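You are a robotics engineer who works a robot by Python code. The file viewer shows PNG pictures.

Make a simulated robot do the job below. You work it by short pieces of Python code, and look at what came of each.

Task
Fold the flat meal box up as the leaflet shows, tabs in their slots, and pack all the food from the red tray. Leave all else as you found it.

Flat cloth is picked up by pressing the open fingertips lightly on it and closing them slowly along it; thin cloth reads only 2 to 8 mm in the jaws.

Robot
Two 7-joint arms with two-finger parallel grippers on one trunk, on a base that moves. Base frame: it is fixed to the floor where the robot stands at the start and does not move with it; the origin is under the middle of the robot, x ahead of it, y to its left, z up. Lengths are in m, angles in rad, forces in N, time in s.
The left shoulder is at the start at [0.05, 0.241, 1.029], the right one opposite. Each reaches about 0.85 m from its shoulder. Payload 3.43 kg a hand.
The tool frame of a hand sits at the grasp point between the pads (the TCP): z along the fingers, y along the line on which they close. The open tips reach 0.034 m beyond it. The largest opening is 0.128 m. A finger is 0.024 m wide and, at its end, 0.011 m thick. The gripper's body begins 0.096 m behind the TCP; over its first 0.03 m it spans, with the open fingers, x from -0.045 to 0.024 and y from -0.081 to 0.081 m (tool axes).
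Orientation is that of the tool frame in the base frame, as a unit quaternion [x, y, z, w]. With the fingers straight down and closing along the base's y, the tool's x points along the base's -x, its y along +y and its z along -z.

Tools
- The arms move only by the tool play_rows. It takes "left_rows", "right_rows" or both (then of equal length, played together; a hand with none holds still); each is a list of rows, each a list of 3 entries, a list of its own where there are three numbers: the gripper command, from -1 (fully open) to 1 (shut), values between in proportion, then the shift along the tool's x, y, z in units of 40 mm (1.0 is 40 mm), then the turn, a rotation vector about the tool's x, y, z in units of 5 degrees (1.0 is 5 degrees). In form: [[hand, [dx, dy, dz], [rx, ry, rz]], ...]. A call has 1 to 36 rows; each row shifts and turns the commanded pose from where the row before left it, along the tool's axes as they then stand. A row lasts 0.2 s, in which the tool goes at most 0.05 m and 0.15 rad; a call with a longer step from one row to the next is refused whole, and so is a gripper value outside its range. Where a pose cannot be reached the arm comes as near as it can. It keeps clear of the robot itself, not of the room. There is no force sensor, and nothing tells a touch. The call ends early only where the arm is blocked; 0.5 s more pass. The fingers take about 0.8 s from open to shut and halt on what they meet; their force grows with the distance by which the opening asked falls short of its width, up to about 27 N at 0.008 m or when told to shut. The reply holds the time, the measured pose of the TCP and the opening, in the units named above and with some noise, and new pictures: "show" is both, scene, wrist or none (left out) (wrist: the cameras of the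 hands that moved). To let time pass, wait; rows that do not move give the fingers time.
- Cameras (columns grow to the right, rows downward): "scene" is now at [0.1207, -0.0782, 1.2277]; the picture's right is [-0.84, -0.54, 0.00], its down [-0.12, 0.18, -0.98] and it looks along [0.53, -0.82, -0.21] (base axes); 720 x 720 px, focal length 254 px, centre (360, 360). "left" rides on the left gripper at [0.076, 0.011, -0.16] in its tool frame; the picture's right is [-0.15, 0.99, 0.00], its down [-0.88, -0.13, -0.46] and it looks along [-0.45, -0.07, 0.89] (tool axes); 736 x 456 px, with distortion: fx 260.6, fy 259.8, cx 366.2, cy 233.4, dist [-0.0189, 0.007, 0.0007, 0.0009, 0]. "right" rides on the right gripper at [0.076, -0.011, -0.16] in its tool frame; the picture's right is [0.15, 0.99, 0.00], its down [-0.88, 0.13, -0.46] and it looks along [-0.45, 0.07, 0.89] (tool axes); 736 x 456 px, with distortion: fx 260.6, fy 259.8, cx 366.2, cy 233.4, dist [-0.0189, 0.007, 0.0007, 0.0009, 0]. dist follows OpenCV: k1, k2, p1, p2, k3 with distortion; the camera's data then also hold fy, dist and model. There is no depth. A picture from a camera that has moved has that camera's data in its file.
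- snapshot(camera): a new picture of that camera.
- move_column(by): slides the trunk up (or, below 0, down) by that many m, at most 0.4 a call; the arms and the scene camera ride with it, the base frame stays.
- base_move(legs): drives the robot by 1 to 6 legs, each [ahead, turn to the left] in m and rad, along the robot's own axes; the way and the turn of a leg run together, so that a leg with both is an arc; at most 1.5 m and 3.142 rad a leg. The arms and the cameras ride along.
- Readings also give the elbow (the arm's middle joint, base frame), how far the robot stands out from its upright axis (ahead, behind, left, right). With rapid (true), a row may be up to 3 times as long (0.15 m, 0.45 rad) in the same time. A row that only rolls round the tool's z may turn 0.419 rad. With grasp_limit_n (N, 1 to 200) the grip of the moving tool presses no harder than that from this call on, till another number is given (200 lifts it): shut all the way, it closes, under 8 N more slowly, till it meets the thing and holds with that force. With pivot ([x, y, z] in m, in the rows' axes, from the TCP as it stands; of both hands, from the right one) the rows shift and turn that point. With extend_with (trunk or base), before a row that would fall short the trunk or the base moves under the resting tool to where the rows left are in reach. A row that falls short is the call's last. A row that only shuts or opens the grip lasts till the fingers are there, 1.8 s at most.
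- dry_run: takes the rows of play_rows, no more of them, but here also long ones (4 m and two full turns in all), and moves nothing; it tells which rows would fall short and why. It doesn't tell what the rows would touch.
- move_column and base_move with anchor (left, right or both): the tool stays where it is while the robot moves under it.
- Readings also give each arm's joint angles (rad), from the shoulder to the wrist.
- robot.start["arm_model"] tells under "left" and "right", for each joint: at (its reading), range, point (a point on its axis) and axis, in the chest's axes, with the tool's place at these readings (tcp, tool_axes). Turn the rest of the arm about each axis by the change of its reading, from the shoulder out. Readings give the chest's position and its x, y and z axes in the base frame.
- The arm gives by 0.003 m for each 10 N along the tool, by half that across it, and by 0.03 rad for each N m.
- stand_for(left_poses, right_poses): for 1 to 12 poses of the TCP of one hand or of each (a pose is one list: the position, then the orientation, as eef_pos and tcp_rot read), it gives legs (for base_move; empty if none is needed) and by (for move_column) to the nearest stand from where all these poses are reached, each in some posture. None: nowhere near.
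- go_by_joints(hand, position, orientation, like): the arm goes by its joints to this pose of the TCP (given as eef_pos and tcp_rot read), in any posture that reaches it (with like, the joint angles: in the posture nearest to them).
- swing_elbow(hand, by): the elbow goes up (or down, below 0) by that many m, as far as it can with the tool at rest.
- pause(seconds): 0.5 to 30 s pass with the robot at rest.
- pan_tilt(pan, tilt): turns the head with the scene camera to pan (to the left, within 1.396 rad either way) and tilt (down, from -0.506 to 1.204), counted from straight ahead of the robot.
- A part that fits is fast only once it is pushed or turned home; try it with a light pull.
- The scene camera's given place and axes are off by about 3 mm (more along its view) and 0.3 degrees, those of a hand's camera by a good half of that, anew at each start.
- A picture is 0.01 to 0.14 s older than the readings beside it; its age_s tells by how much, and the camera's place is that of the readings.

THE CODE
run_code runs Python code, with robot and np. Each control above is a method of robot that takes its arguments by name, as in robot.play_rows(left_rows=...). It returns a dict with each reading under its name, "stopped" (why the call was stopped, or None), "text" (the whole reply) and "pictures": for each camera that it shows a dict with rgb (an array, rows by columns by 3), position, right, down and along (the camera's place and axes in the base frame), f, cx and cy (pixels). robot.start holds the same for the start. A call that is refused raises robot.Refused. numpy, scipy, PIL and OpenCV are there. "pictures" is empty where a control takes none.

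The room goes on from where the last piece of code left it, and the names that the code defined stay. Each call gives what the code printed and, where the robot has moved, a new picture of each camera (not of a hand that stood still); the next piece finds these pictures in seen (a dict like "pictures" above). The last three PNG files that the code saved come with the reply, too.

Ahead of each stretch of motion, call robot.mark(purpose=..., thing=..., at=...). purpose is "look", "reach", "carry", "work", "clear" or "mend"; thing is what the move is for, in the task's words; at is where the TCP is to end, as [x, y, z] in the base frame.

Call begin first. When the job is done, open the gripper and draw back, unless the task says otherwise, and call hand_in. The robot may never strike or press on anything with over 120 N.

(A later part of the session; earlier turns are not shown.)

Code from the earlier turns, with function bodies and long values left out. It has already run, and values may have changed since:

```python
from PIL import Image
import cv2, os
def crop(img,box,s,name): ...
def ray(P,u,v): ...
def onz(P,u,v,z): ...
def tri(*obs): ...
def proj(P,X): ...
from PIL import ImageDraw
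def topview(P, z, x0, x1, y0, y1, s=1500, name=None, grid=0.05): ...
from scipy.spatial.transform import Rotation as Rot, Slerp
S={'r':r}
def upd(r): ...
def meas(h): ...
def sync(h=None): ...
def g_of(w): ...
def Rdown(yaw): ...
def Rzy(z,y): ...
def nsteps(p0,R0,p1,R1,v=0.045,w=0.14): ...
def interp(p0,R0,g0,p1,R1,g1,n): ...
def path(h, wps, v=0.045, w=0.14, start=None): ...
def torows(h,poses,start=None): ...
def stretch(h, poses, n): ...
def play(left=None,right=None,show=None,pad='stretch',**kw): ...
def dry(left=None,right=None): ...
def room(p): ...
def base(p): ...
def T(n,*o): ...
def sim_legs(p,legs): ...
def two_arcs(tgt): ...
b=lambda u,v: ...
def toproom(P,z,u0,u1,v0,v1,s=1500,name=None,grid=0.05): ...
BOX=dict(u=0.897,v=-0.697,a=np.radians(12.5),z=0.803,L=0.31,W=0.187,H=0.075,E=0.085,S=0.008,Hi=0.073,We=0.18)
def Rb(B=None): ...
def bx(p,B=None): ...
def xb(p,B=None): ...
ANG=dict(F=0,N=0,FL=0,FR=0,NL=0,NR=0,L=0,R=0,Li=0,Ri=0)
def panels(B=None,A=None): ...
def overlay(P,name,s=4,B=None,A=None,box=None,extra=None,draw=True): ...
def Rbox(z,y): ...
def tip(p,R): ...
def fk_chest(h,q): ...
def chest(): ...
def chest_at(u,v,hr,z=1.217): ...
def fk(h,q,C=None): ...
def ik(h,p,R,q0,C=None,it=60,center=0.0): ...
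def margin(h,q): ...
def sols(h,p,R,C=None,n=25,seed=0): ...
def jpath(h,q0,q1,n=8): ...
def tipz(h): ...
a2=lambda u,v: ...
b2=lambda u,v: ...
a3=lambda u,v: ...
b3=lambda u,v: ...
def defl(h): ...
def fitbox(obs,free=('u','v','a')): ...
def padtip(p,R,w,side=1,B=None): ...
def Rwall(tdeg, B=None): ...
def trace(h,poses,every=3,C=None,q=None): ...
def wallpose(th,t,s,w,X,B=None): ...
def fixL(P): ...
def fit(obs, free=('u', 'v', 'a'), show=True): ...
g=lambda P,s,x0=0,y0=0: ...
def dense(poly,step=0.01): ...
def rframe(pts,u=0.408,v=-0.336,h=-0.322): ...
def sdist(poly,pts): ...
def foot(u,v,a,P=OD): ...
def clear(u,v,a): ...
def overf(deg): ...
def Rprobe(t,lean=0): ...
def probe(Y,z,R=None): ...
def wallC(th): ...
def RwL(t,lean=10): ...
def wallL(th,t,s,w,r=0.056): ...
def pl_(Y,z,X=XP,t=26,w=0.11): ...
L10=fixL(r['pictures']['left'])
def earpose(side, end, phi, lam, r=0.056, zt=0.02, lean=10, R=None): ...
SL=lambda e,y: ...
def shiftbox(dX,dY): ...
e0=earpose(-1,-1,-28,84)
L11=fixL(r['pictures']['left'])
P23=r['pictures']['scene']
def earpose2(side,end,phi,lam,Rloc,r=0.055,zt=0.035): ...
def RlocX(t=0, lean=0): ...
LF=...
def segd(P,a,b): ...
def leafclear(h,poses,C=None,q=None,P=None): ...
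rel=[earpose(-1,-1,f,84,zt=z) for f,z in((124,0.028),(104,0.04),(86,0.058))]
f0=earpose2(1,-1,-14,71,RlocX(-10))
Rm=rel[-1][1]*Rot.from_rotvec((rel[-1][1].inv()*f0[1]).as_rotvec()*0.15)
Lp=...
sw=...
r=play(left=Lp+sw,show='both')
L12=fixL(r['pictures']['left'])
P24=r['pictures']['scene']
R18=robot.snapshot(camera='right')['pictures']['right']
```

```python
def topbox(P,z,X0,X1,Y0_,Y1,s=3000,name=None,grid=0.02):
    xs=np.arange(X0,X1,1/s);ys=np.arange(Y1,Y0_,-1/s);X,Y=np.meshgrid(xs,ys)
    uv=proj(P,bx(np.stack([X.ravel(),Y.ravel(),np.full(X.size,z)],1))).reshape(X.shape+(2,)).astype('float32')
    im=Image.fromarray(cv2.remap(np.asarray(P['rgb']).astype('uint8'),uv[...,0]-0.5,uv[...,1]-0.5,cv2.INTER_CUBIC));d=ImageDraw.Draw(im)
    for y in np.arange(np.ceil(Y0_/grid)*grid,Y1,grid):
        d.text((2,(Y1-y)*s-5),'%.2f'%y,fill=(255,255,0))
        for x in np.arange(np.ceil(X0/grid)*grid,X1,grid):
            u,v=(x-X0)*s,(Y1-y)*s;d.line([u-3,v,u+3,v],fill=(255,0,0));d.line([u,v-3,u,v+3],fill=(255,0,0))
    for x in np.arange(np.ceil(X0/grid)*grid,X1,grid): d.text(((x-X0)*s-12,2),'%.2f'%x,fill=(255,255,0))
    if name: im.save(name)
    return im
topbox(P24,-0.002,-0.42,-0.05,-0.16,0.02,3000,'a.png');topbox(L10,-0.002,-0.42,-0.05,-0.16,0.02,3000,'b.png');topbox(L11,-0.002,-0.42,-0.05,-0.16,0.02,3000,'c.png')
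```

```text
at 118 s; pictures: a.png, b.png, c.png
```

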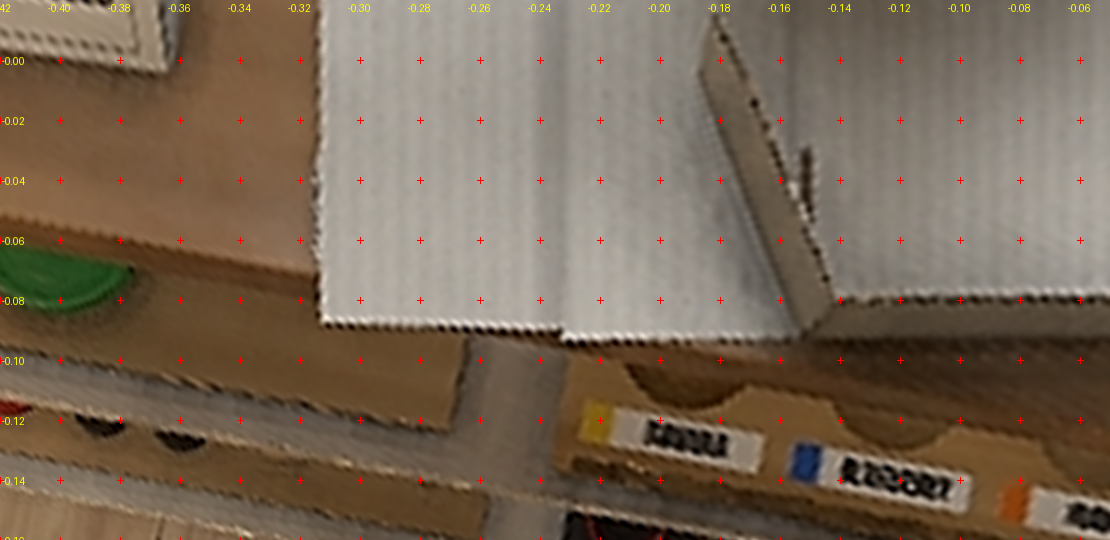

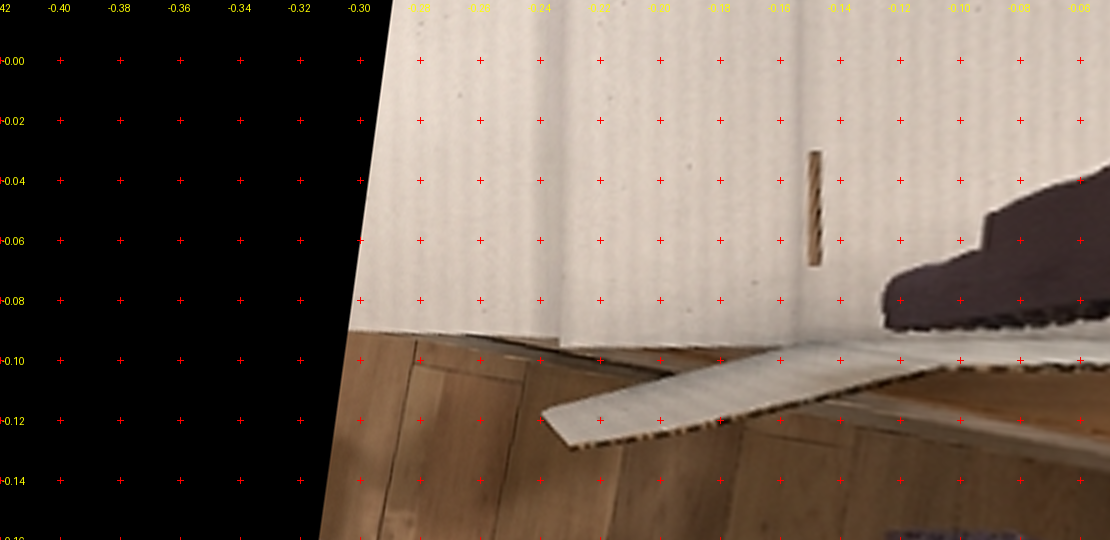

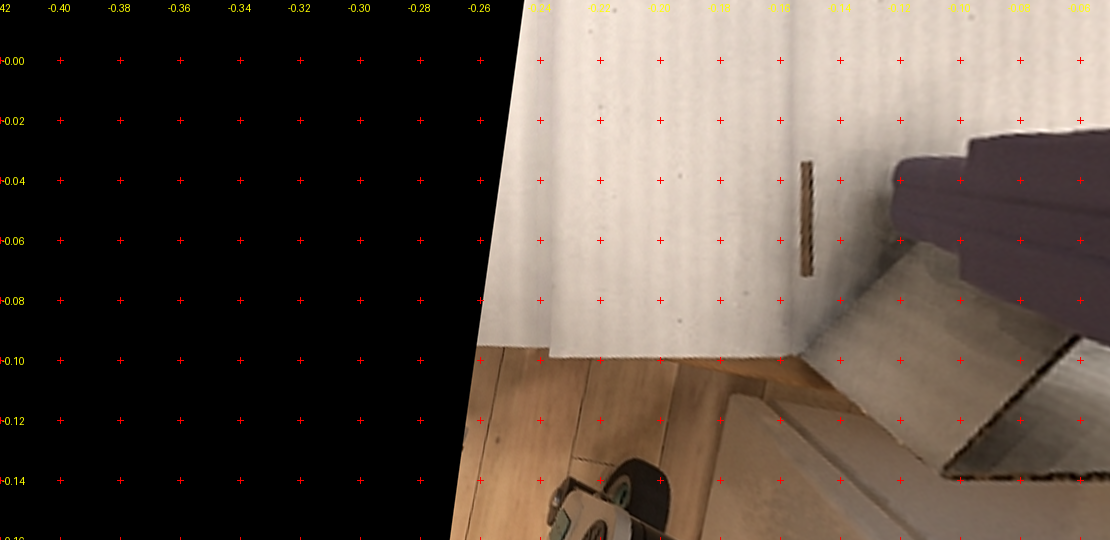

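```python
def Rend(end,t,lean):
    # tool +y = -X for both ends; t>0: top leans outward
    return RlocX(-end*t,lean)
def fpose(end,s,z,Y,t,lean,w,corner='back'):
    Rl=Rend(end,t,lean);R=Rb()*Rl
    yy=end*(w/2+(0.011 if corner=='back' else 0))*(1 if corner!='outer' else -1)
    return (bx([end*(0.155+s),Y,z])-R.apply([0,yy,0.034]),R,g_of(w))
def ramp(end,psi,sd,Y,t,lean,w,rad=0.1605):
    a=np.radians(psi);zd=Rend(end,t,lean).apply([0,0,1])
    return fpose(end,rad*np.cos(a)+sd*zd[0]*end,rad*np.sin(a)-0.002+sd*zd[2],Y+sd*zd[1],t,lean,w)
def onflap(end,b,al,r,Y,t,lean,w,corner='back'):
    b=np.radians(b);c=b+np.radians(al);P=0.080*np.array([np.cos(b),np.sin(b)])+r*np.array([np.cos(c),np.sin(c)])+0.002*np.array([np.sin(c),-np.cos(c)])
    return fpose(end,P[0],P[1],Y,t,lean,w,corner)
wf=0.058
rel=[earpose2(1,-1,f,71,RlocX(5),zt=z) for f,z in((122,0.043),(100,0.055),(80,0.07))]
A1=fpose(-1,0.178,0.035,-0.096,22,12,wf);A2=fpose(-1,0.174,-0.008,-0.096,22,12,wf);A3=ramp(-1,0,0.033,-0.091,22,12,wf,0.165)
Lp=rel+path('left',[(tip([-0.215,0.02,0.11],Rb()*RlocX(8,3)),Rb()*RlocX(8,3),0.8),(tip([-0.29,-0.06,0.09],Rb()*RlocX(15,10)),Rb()*RlocX(15,10),g_of(0.04)),A1,A2+(0.025,),A3+(0.015,)],start=rel[-1])
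lift=[ramp(-1,*a,wf) for a in[(3,.032,-.091,22,12),(8,.031,-.090,22,12),(14,.03,-.087,22,12),(22,.029,-.078,22,12),(31,.028,-.064,22,12),(41,.027,-.048,21,10),(51,.026,-.032,20,8),(61,.025,-.018,19,6)]]
lift+=[onflap(-1,b,al,0.055,Y,18,ln,wf) for b,al,Y,ln in((65,15,-.008,4),(74,18,0,2),(82,24,0,0),(87,34,0,0))]
dry(left=Lp+lift);trace('left',Lp+lift,3);leafclear('left',Lp+lift);print(len(Lp),len(lift))
for p,R,g_ in lift: print(xb(p+R.apply([0,-0.04,0.034])),end=' ')
```

```text
left every row is in reach
0 [ 1.38  0.43 -1.64  1.59  1.39 -1.34  1.66] 0.0 (0.67, 6) elb [ 0.84 -0.11  1.16] wr [ 0.88 -0.4   1.11]
3 [ 1.44  0.65 -1.6   1.85  1.46 -1.39  1.7 ] 0.0 (0.62, 6) elb [ 0.83 -0.05  1.18] wr [ 0.86 -0.34  1.16]
6 [ 1.38  0.96 -1.57  2.24  1.48 -1.28  1.74] 0.0 (0.28, 4) elb [0.79 0.04 1.18] wr [ 0.8  -0.26  1.16]
9 [ 1.15  1.34 -1.68  2.43  1.32 -0.97  1.52] 0.0001 (0.08, 4) elb [0.7  0.13 1.18] wr [ 0.75 -0.15  1.09]
12 [ 0.99  1.36 -1.8   2.32  1.16 -0.74  1.42] 0.0 (0.19, 4) elb [0.69 0.14 1.17] wr [ 0.73 -0.12  1.02]
15 [ 0.95  1.24 -1.81  2.26  1.08 -0.72  1.51] 0.0 (0.26, 4) elb [0.71 0.12 1.14] wr [ 0.73 -0.15  1.  ]
18 [ 1.04  1.28 -1.76  2.34  1.17 -0.81  1.52] 0.0 (0.17, 4) elb [0.71 0.12 1.16] wr [ 0.74 -0.15  1.04]
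21 [ 1.24  1.23 -1.63  2.35  1.4  -1.02  1.55] 0.0 (0.16, 4) elb [0.73 0.11 1.18] wr [ 0.78 -0.18  1.11]
24 [ 1.4   0.96 -1.54  2.22  1.44 -1.22  1.73] 0.0 (0.3, 4) elb [0.79 0.04 1.18] wr [ 0.81 -0.26  1.17]
27 [ 1.43  0.71 -1.55  2.08  1.35 -1.25  1.87] 0.0 (0.43, 4) elb [ 0.82 -0.03  1.18] wr [ 0.81 -0.33  1.17]
clear upper,fore,wrist,body,cam,fingers [0.082 0.06  0.063 0.054 0.134 0.061] at rows [ 0  0 15  3 15 21]
16 12
[-0.3036 -0.0977 -0.0226] [-0.3026 -0.0964 -0.0078] [-0.2997 -0.0932  0.0096] [-0.2932 -0.084   0.0318] [-0.2823 -0.0698  0.0553] [-0.2666 -0.0527  0.0785] [-0.2472 -0.0356  0.0985] [-0.2247 -0.0206  0.1149] [-0.2003 -0.008   0.1263] [-0.1771 -0.      0.1319] [-0.1529  0.      0.1326] [-0.1326 -0.      0.1281]
at 118 s; pictures: scene
```

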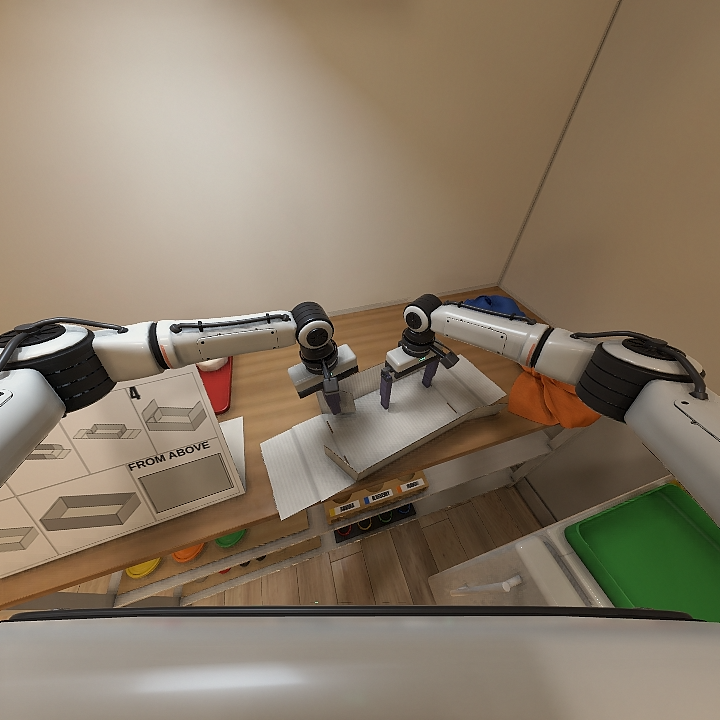

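```python
robot.mark(purpose="reach", thing="left end wall of the meal box", at=Lp[-1][0].tolist())
r=play(left=Lp,show='both')
L13=fixL(r['pictures']['left']);P25=r['pictures']['scene']
ANG.update(NL=66,FL=70,N=80)
overlay(L13,'a.png',box=(0,0,600,330));overlay(P25,'c.png',box=(200,320,540,560))
```

```text
left at [ 0.6693 -0.3166  0.7844] err [ 1.3  0.8 -1. ] mm [-0.2 -0.   0.2] deg w 0.0585 q [0.962, 1.246, -1.826, 2.25, 1.07, -0.703, 1.517]
a.png box (0, 0, 600, 330) scale 2.167
c.png box (200, 320, 540, 560) scale 3.824
at 122 s; pictures: scene, left, a.png, c.png
```

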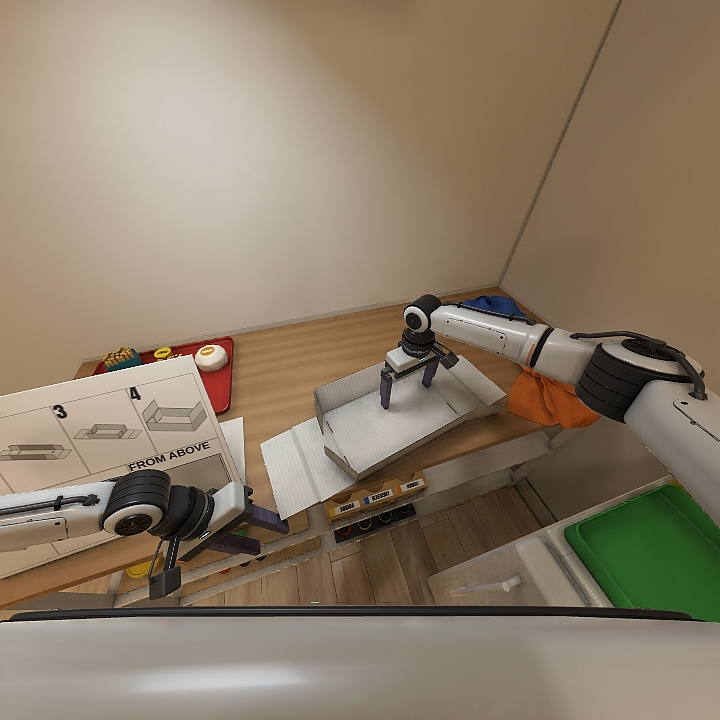

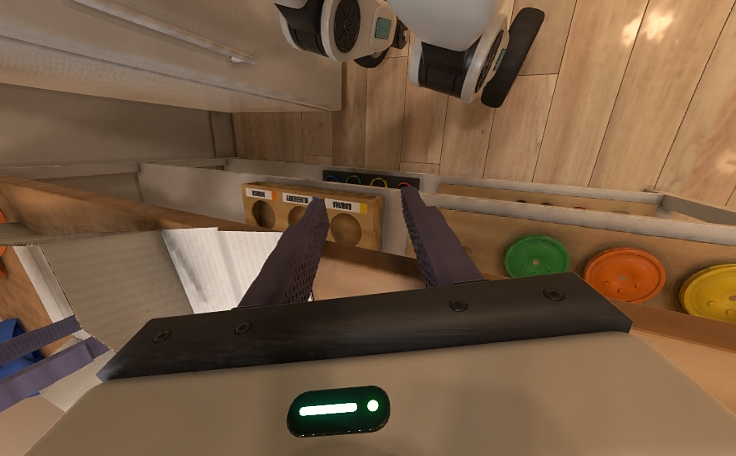

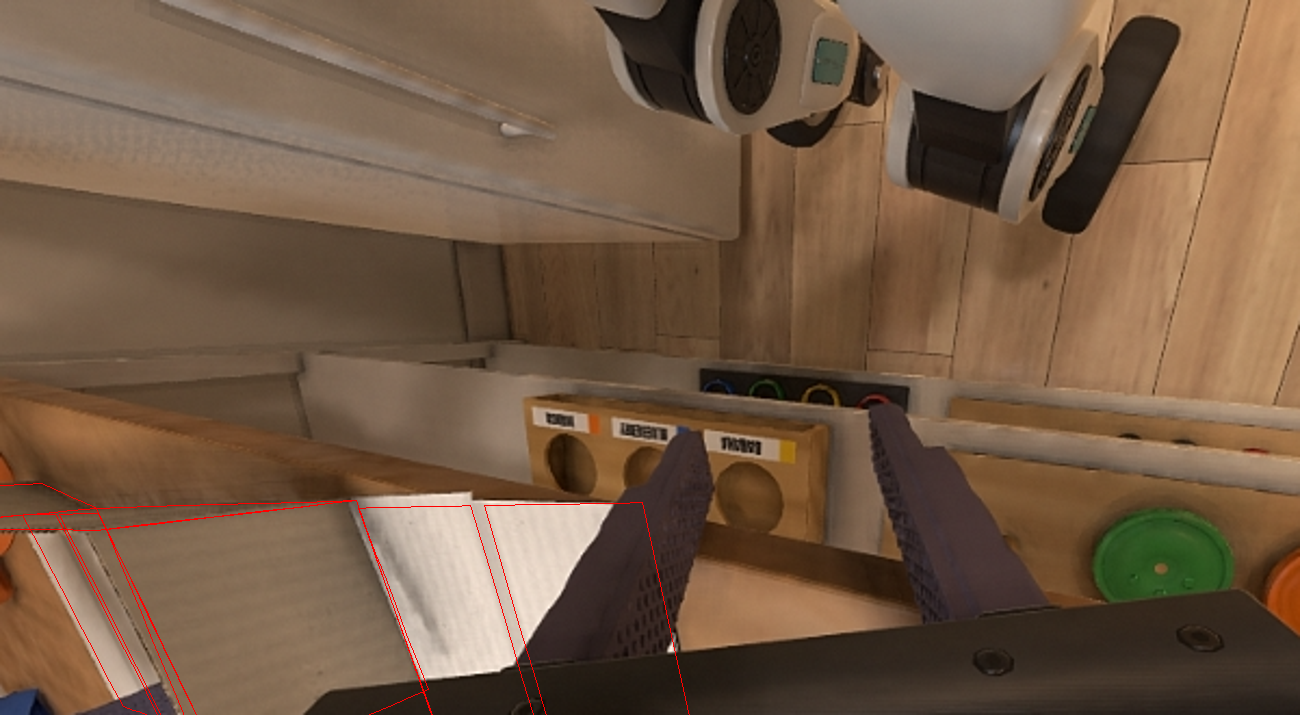

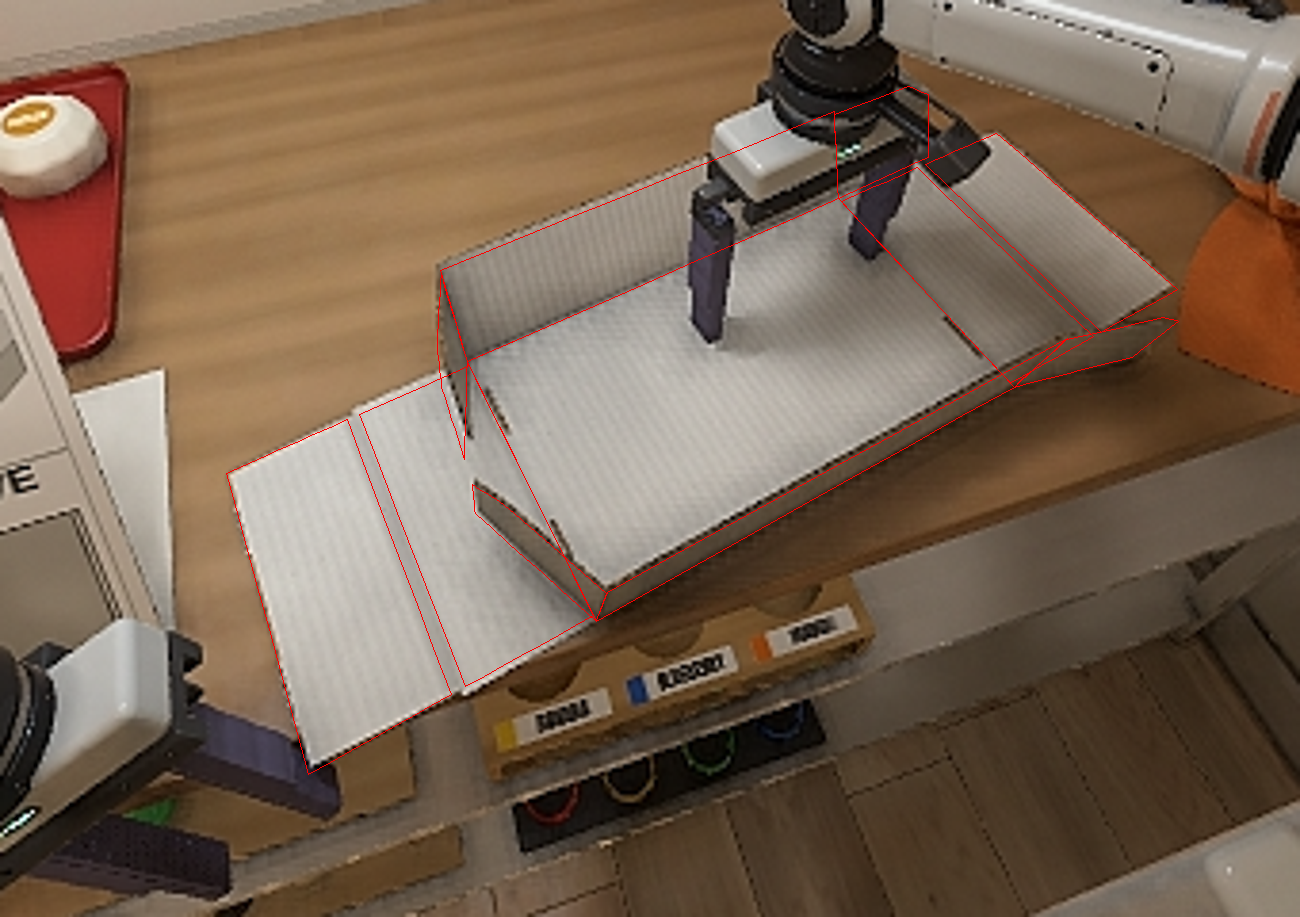

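```python
robot.mark(purpose="work", thing="left end wall of the meal box", at=lift[-2][0].tolist())
r=play(left=lift[:-1],show='both')
L14=fixL(r['pictures']['left']);P26=r['pictures']['scene'];R19=robot.snapshot(camera='right')['pictures']['right']
ANG.update(L=82,Li=24,NL=85,FL=85);BOX.update(H=0.076)
overlay(L14,'a.png',box=(0,0,600,330));overlay(R19,'b.png',box=(336,0,736,456));overlay(P26,'c.png',box=(240,320,540,540))
```

```text
left at [ 0.7672 -0.4681  0.9514] err [ 0.3  0.3 -2.7] mm [0.1 0.1 0.2] deg w 0.0585 q [1.442, 0.785, -1.576, 2.138, 1.356, -1.241, 1.864]
a.png box (0, 0, 600, 330) scale 2.167
b.png box (336, 0, 736, 456) scale 2.193
c.png box (240, 320, 540, 540) scale 4
at 124 s; pictures: scene, left, a.png, b.png, c.png
```

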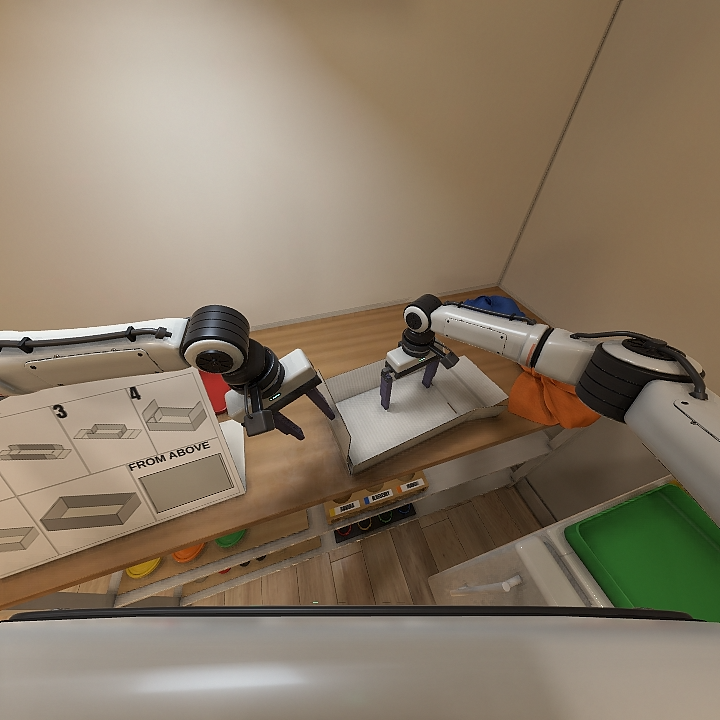

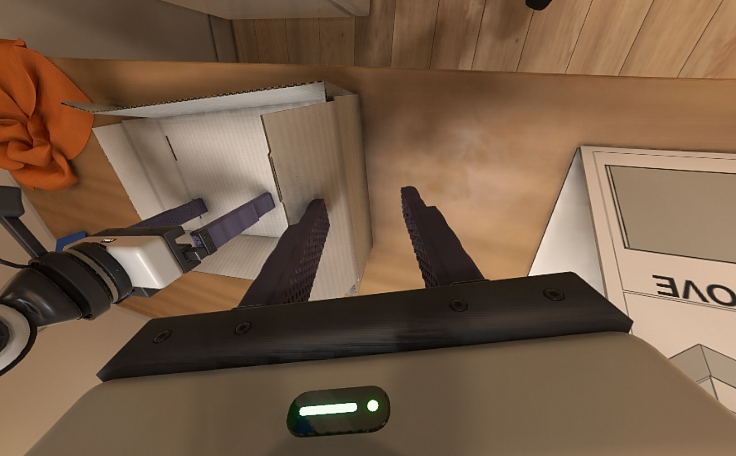

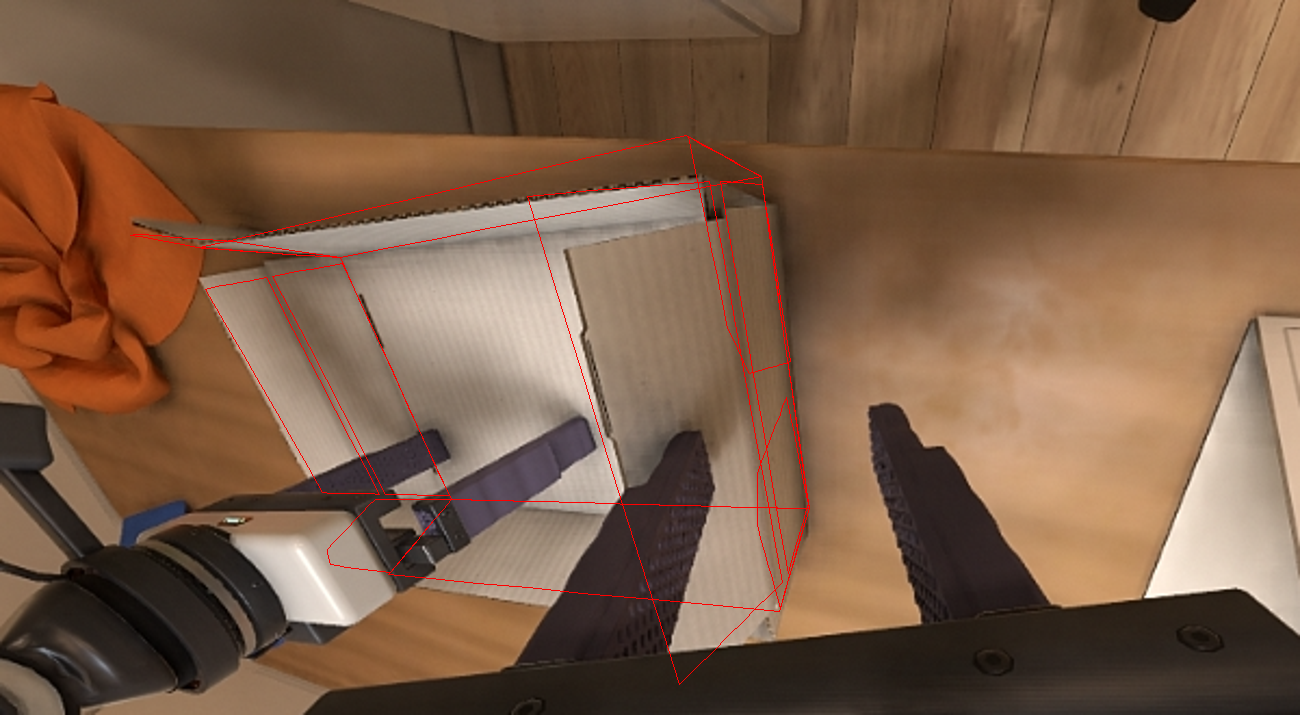

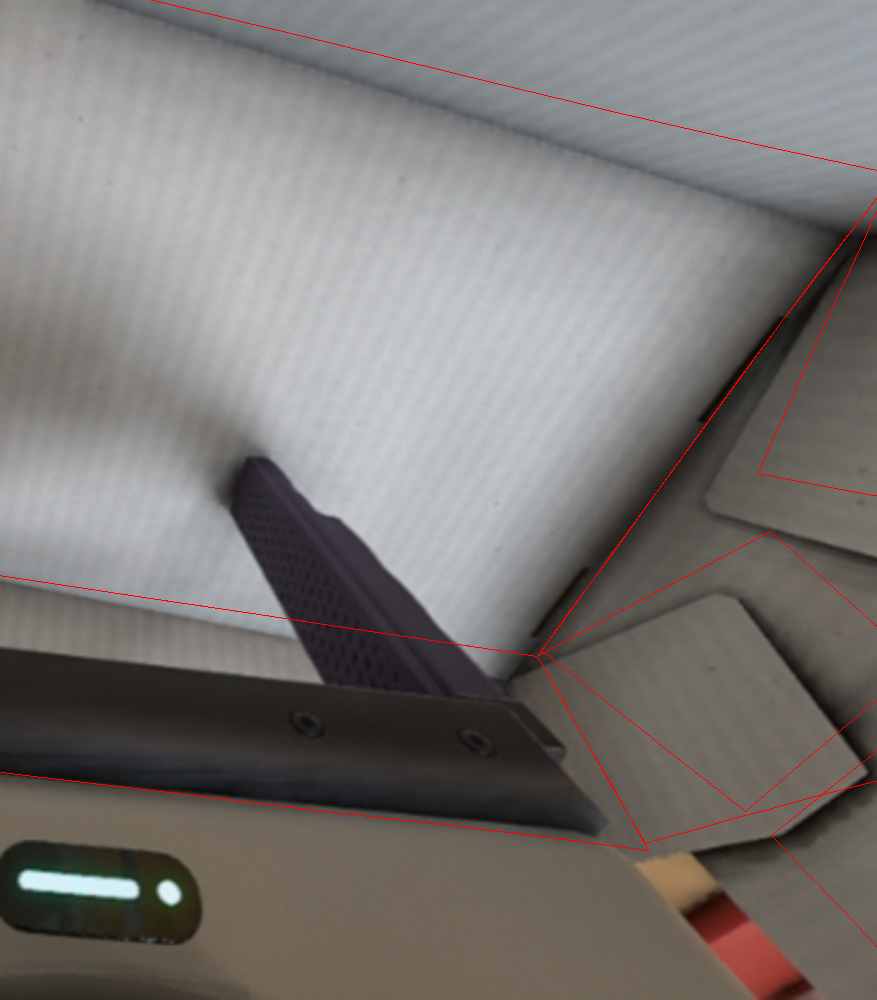

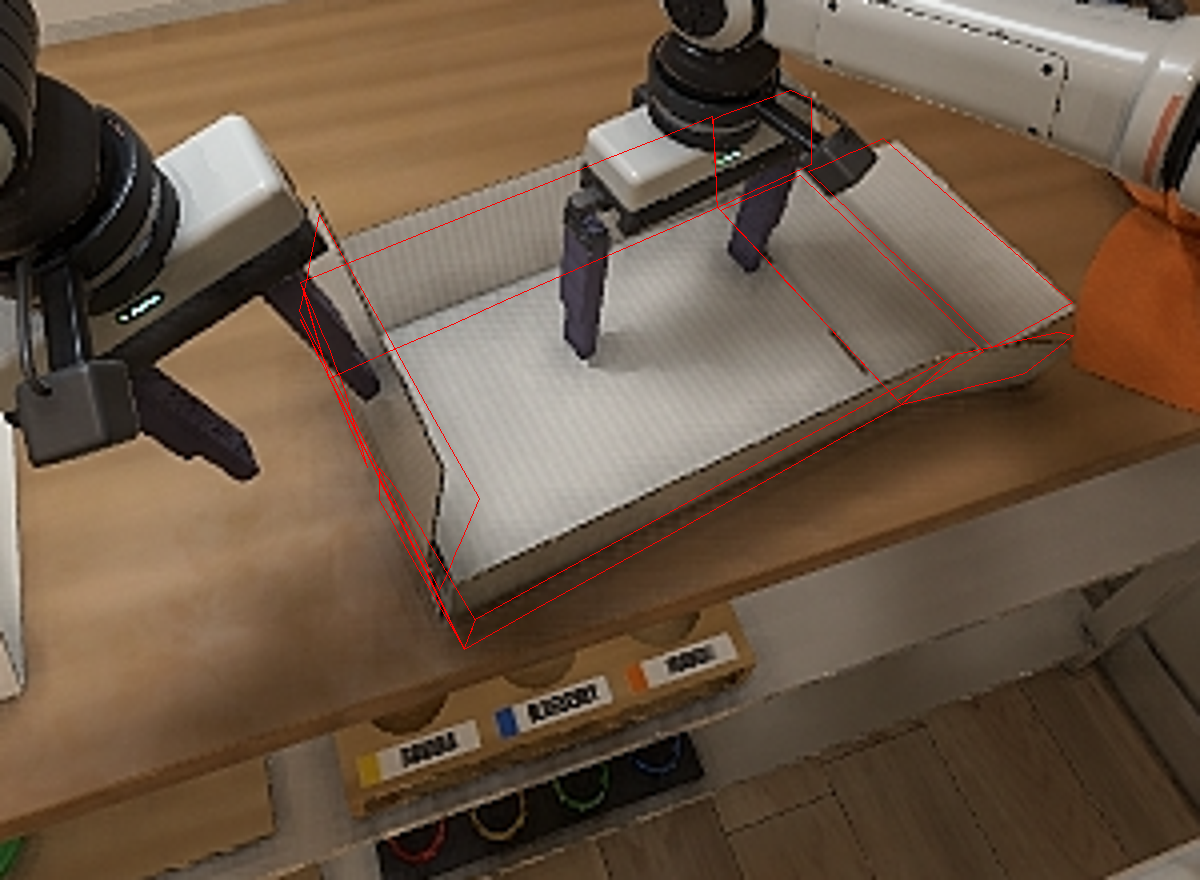

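```python
def panels(B=None,A=None):
    B=B or BOX;A=A or ANG;L,W,H,E=0.155,0.0945,0.076,0.089;out={}
    out['floor']=np.array([[-L,-W,0],[L,-W,0],[L,W,0],[-L,W,0]])
    for k,s in(('F',1),('N',-1)):
        t=np.radians(A[k]);d=np.array([0,s*np.cos(t),np.sin(t)]);n=np.array([0,-s*np.sin(t),np.cos(t)])
        o=np.array([0,s*W,0]);X=np.array([1.,0,0])
        out[k]=np.array([o-L*X,o+L*X,o+L*X+H*d,o-L*X+H*d])
        for e,q in(('L',-1),('R',1)):
            f=np.radians(A[k+e]);x=q*X*np.cos(f)+n*np.sin(f);c=o+q*L*X
            out[k+e]=np.array([c,c+E*x+0.001*d,c+E*x+(H-0.019)*d,c+(E-0.025)*x+(H-0.006)*d,c+(H-0.002)*d])
    for e,q in(('L',-1),('R',1)):
        t=np.radians(A[e]);ti=np.radians(A[e+'i']);Y=np.array([0,0.0945,0]);Yi=np.array([0,0.0905,0]);o=np.array([q*L,0,0])
        dd=lambda t:np.array([q*np.cos(t),0,np.sin(t)])
        p1=o+0.079*dd(t);p2=p1+0.005*dd(t+ti/2);p3=p2+0.076*dd(t+ti)
        out[e]=np.array([o-Y,o+Y,p1+Y,p1-Y]);out[e+'i']=np.array([p2-Yi,p2+Yi,p3+Yi,p3-Yi])
    return out
r19=g(R19,2.193,336,0) if callable(g) else None
g=lambda P,s,x0=0,y0=0:(lambda u,v:(P,x0+u/s,y0+v/s))
r19=g(R19,2.193,336,0);l14=g(L14,2.167)
obs=[(r19(781,317),SL(-1,-0.068)),(r19(701,421),SL(-1,-0.031)),(r19(587,568),SL(-1,0.031)),(r19(533,636),SL(-1,0.068)),(r19(100,0),('floor',0,1)),(r19(840,235),('floor',0,1)),
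(l14(361,295),SL(1,-0.068)),(l14(382,347),SL(1,-0.031)),(l14(778,206),('L',0)),(l14(726,207),('L',3)),(l14(566,251),('Li',3)),(l14(623,490),('Li',2,3)),(l14(700,177),('N',3)),
(r19(728,590),('FL',1)),(r19(868,775),('FL',2)),(r19(772,838),('FL',3)),(r19(702,510),('NL',1))]
fit(obs,('u','v','a','L','Li','N','F','FL','NL'))
overlay(L14,'a.png',box=(0,0,600,330));overlay(R19,'b.png',box=(336,0,736,456));overlay(P26,'c.png',box=(240,320,540,540))
p,R=meas('left');print(xb(p+R.apply([0,-0.04,0.034])))
```

```text
{'u': 0.8565, 'v': -0.5768, 'a': 0.1146, 'L': 83.3727, 'Li': 17.7436, 'N': 79.8036, 'F': 64.3921, 'FL': 88.4353, 'NL': 89.9505} yaw deg 6.57 res [ 0.2  0.2 -1.3  0.8  0.2 -1.2  0.1 -0.3 -0.9 -1.8  0.2 -0.2  0.8  0.3
 -2.8  0.9  0.3  3.3 -0.7 -0.2 -0.9  1.6 -0.1  0.9  1.1 -3.  -0.5  3.1
  0.5  0.7 -2.9]
a.png box (0, 0, 600, 330) scale 2.167
b.png box (336, 0, 736, 456) scale 2.193
c.png box (240, 320, 540, 540) scale 4
[-0.1548 -0.0148  0.1298]
at 124 s; pictures: a.png, b.png, c.png
```

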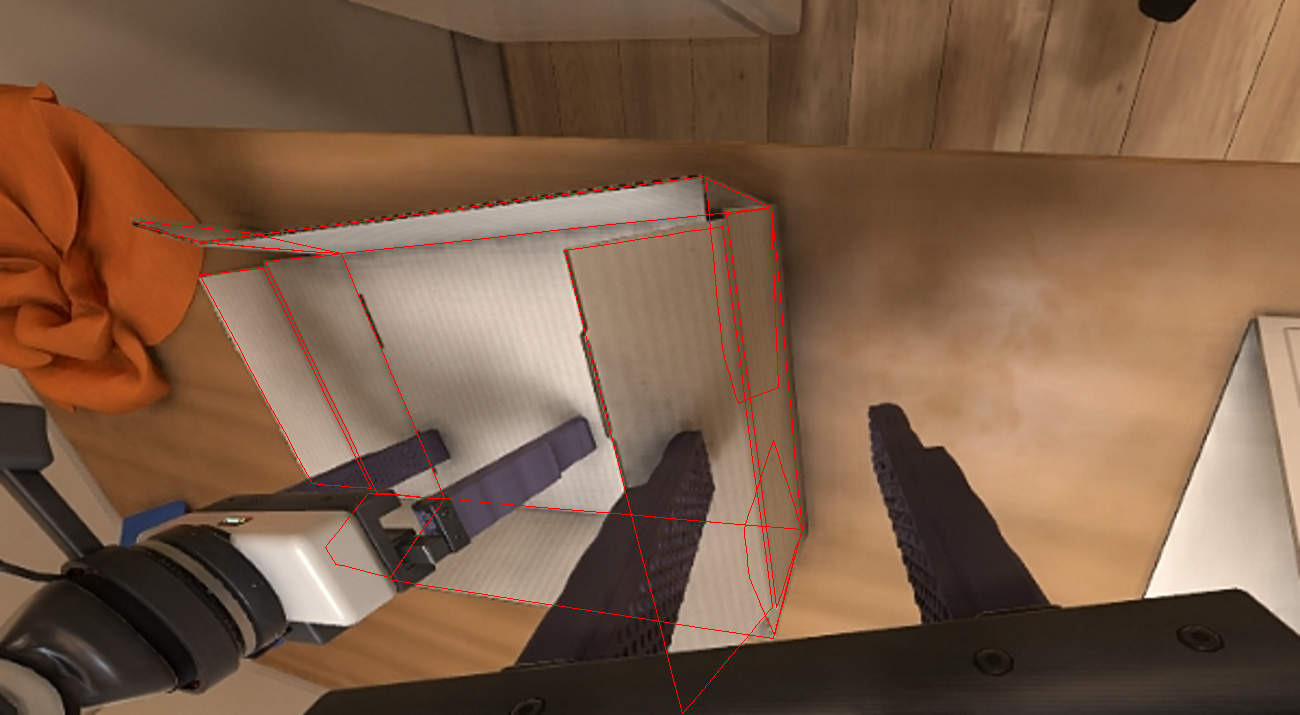

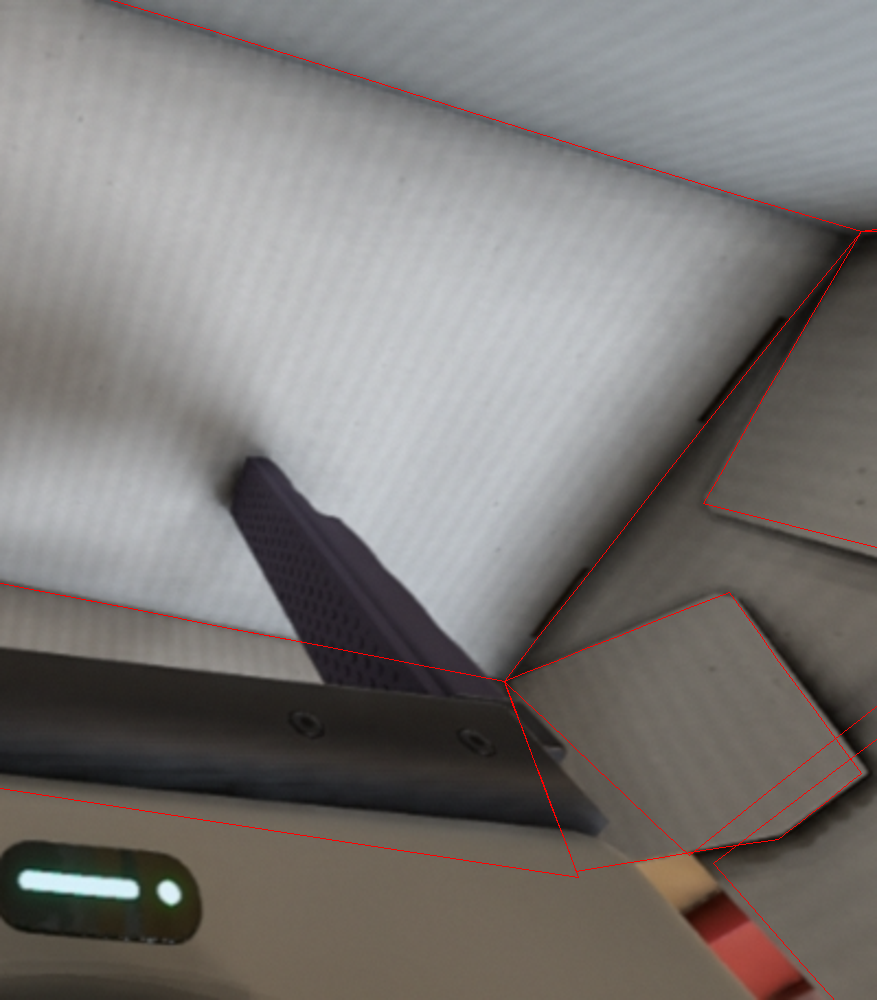

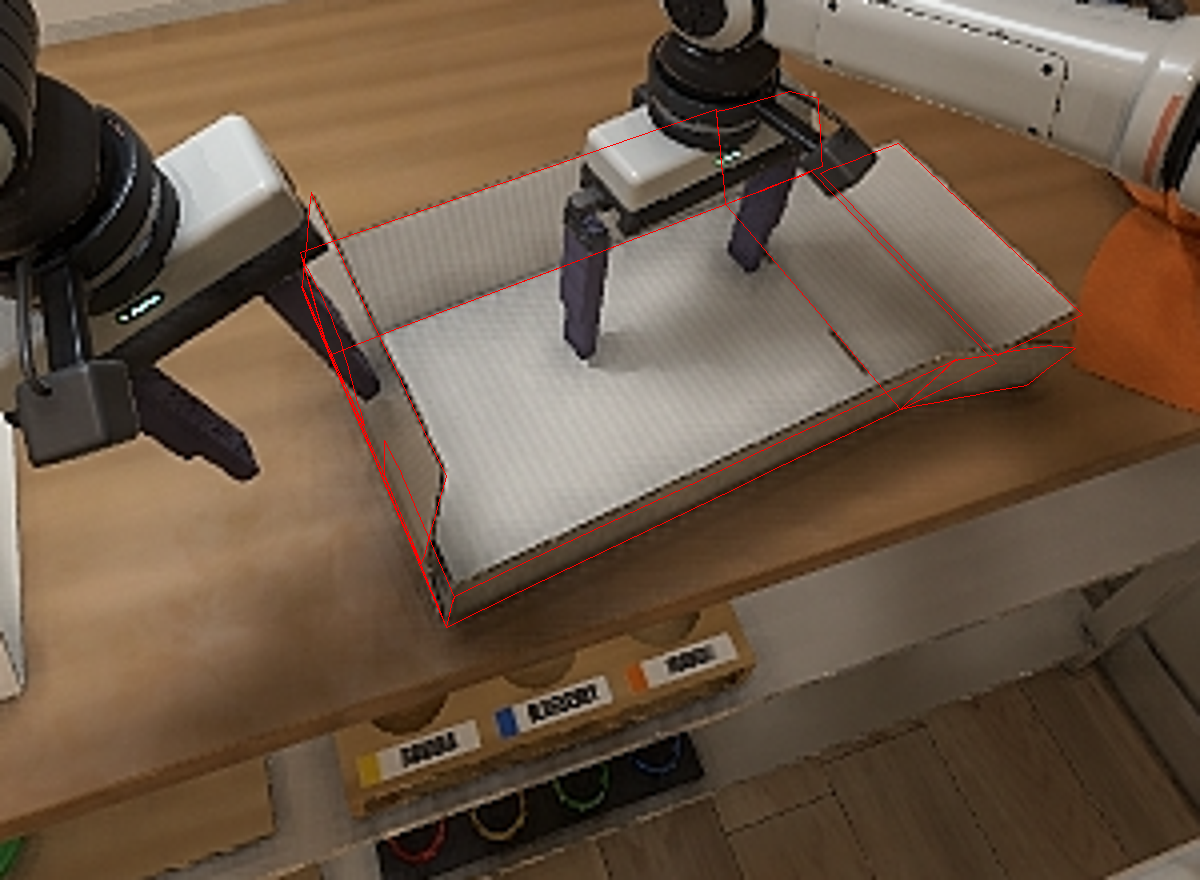

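```python
Cc=[onflap(-1,b,al,0.055,Y,t,0,wf) for b,al,Y,t in((87,28,-.012,18),(89,40,-.01,18),(90,53,-.008,18),(90,66,-.006,18))]
dry(left=Cc)
robot.mark(purpose="work", thing="left inner wall of the meal box", at=Cc[-1][0].tolist())
r=play(left=Cc,show='both')
L15=fixL(r['pictures']['left']);P27=r['pictures']['scene'];R20=robot.snapshot(camera='right')['pictures']['right']
ANG.update(L=90,Li=66,NL=95,FL=100)
overlay(L15,'a.png',box=(0,0,600,330));overlay(R20,'b.png',box=(336,0,736,456));overlay(P27,'c.png',box=(240,320,540,540))
```

```text
left every row is in reach
left at [ 0.7798 -0.5157  0.9258] err [1.1 1.5 0.1] mm [ 0.2  0.1 -0.1] deg w 0.0585 q [1.395, 0.628, -1.59, 1.948, 1.33, -1.203, 1.778]
a.png box (0, 0, 600, 330) scale 2.167
b.png box (336, 0, 736, 456) scale 2.193
c.png box (240, 320, 540, 540) scale 4
at 126 s; pictures: scene, left, a.png, b.png, c.png
```

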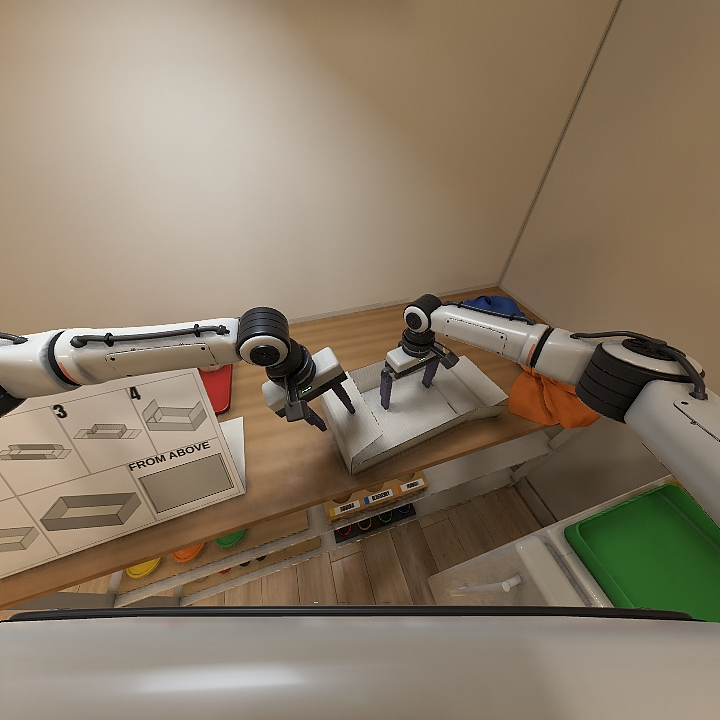

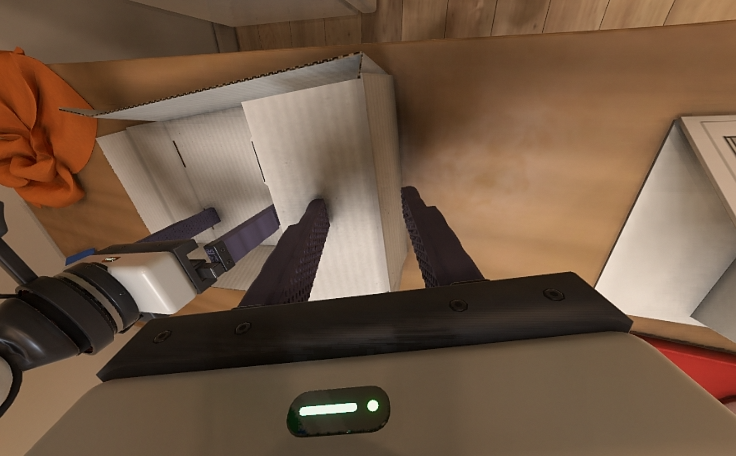

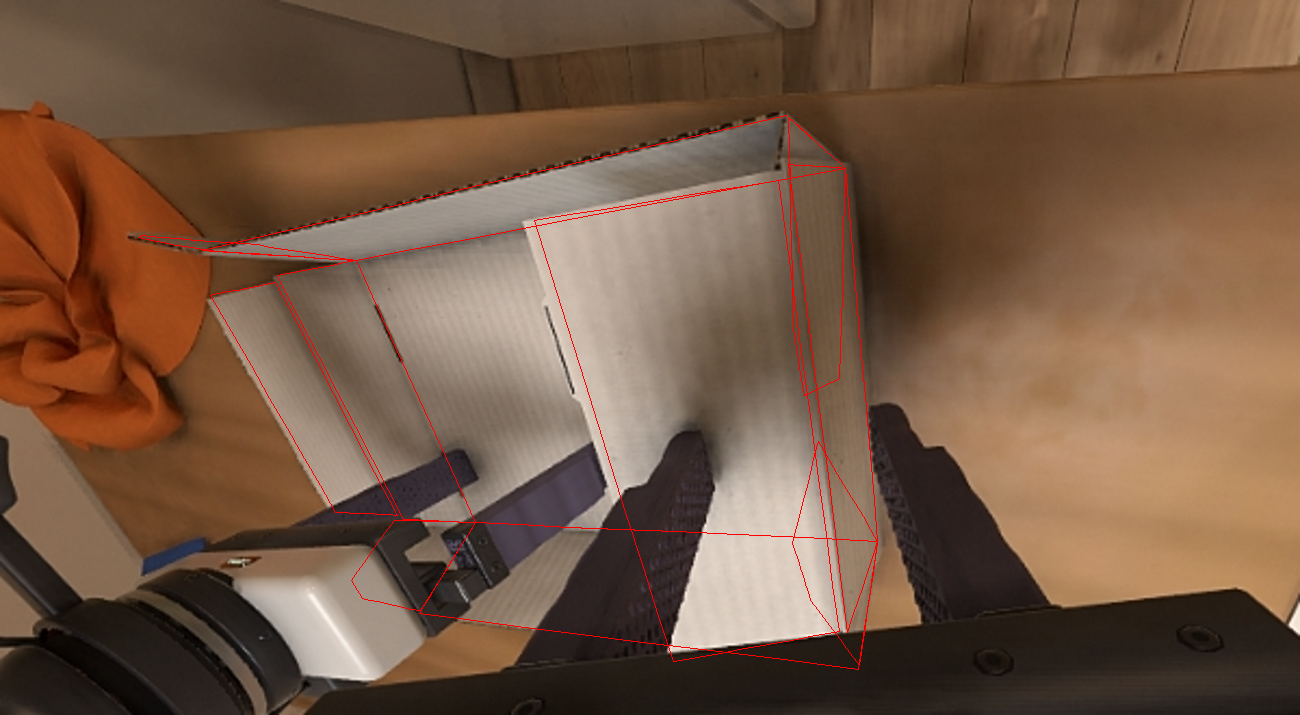

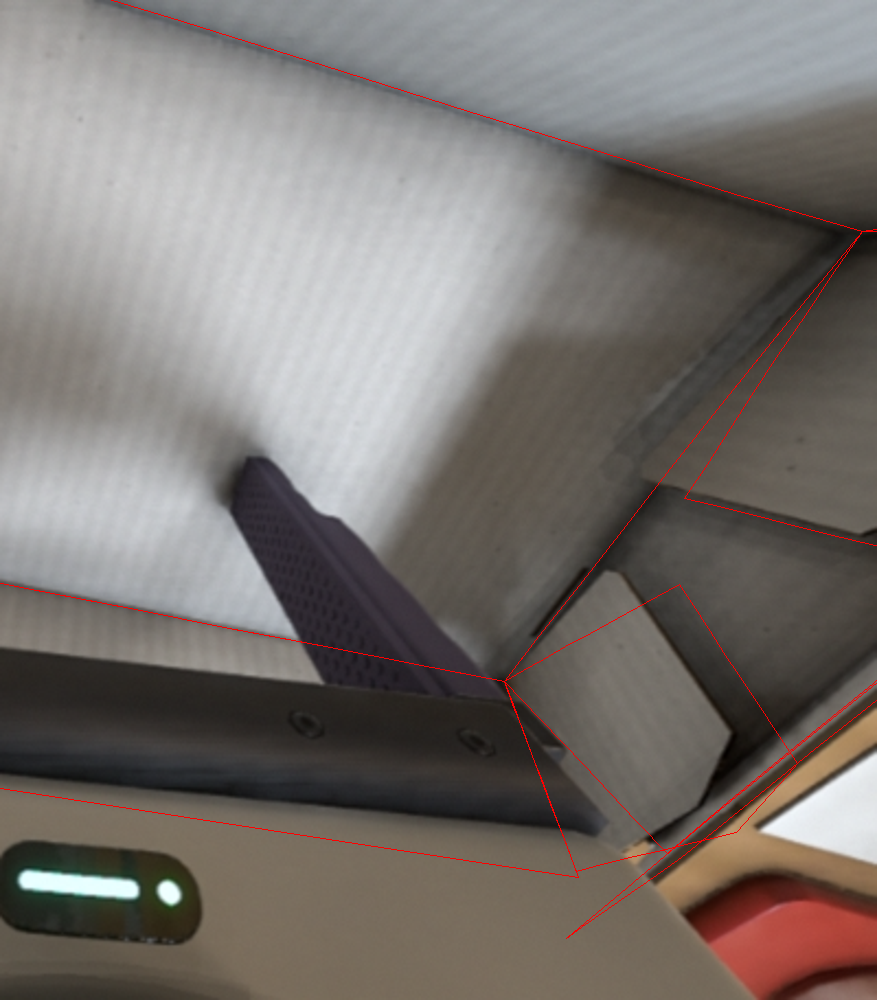

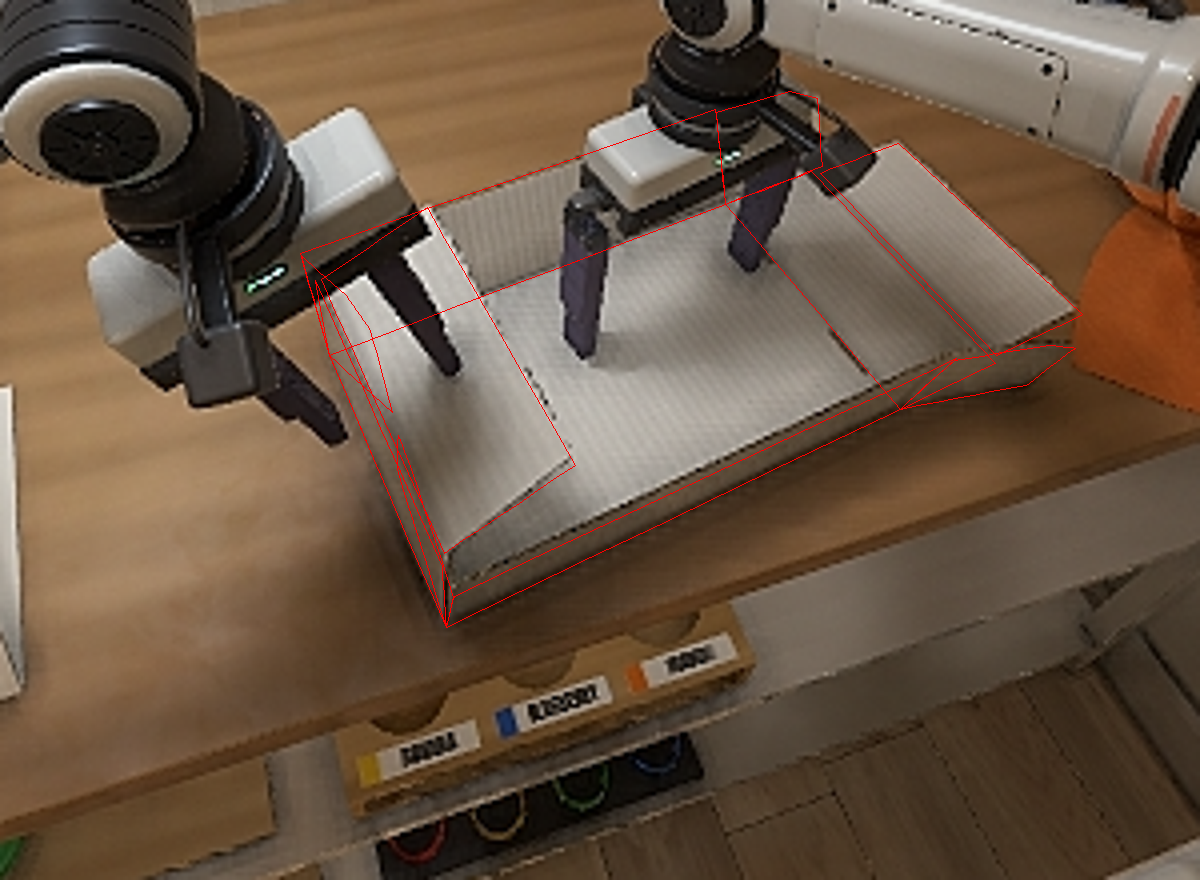

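```python
Dd=[onflap(-1,90,al,r_,-0.006,t,0,wf,'pad') for al,r_,t in((78,0.048,18),(90,0.049,18))]
print([xb(p+R.apply([0,0.029,0.034])) for p,R,_ in Dd])
r=play(left=Dd,show='both')
L16=fixL(r['pictures']['left']);P28=r['pictures']['scene'];R21=robot.snapshot(camera='right')['pictures']['right']
ANG.update(L=90,Li=90,NL=105,FL=118)
overlay(L16,'a.png',box=(0,0,600,330));overlay(R21,'b.png',box=(336,0,736,456));overlay(P28,'c.png',box=(240,320,540,540))
```

```text
[array([-0.1636, -0.006 ,  0.074 ]), array([-0.1612, -0.006 ,  0.0641])]
left at [ 0.7804 -0.5269  0.9094] err [1.7 0.3 2.5] mm [-0.4 -0.1  0. ] deg w 0.0585 q [1.361, 0.593, -1.604, 1.908, 1.292, -1.173, 1.78]
a.png box (0, 0, 600, 330) scale 2.167
b.png box (336, 0, 736, 456) scale 2.193
c.png box (240, 320, 540, 540) scale 4
at 126 s; pictures: scene, left, a.png, b.png, c.png
```

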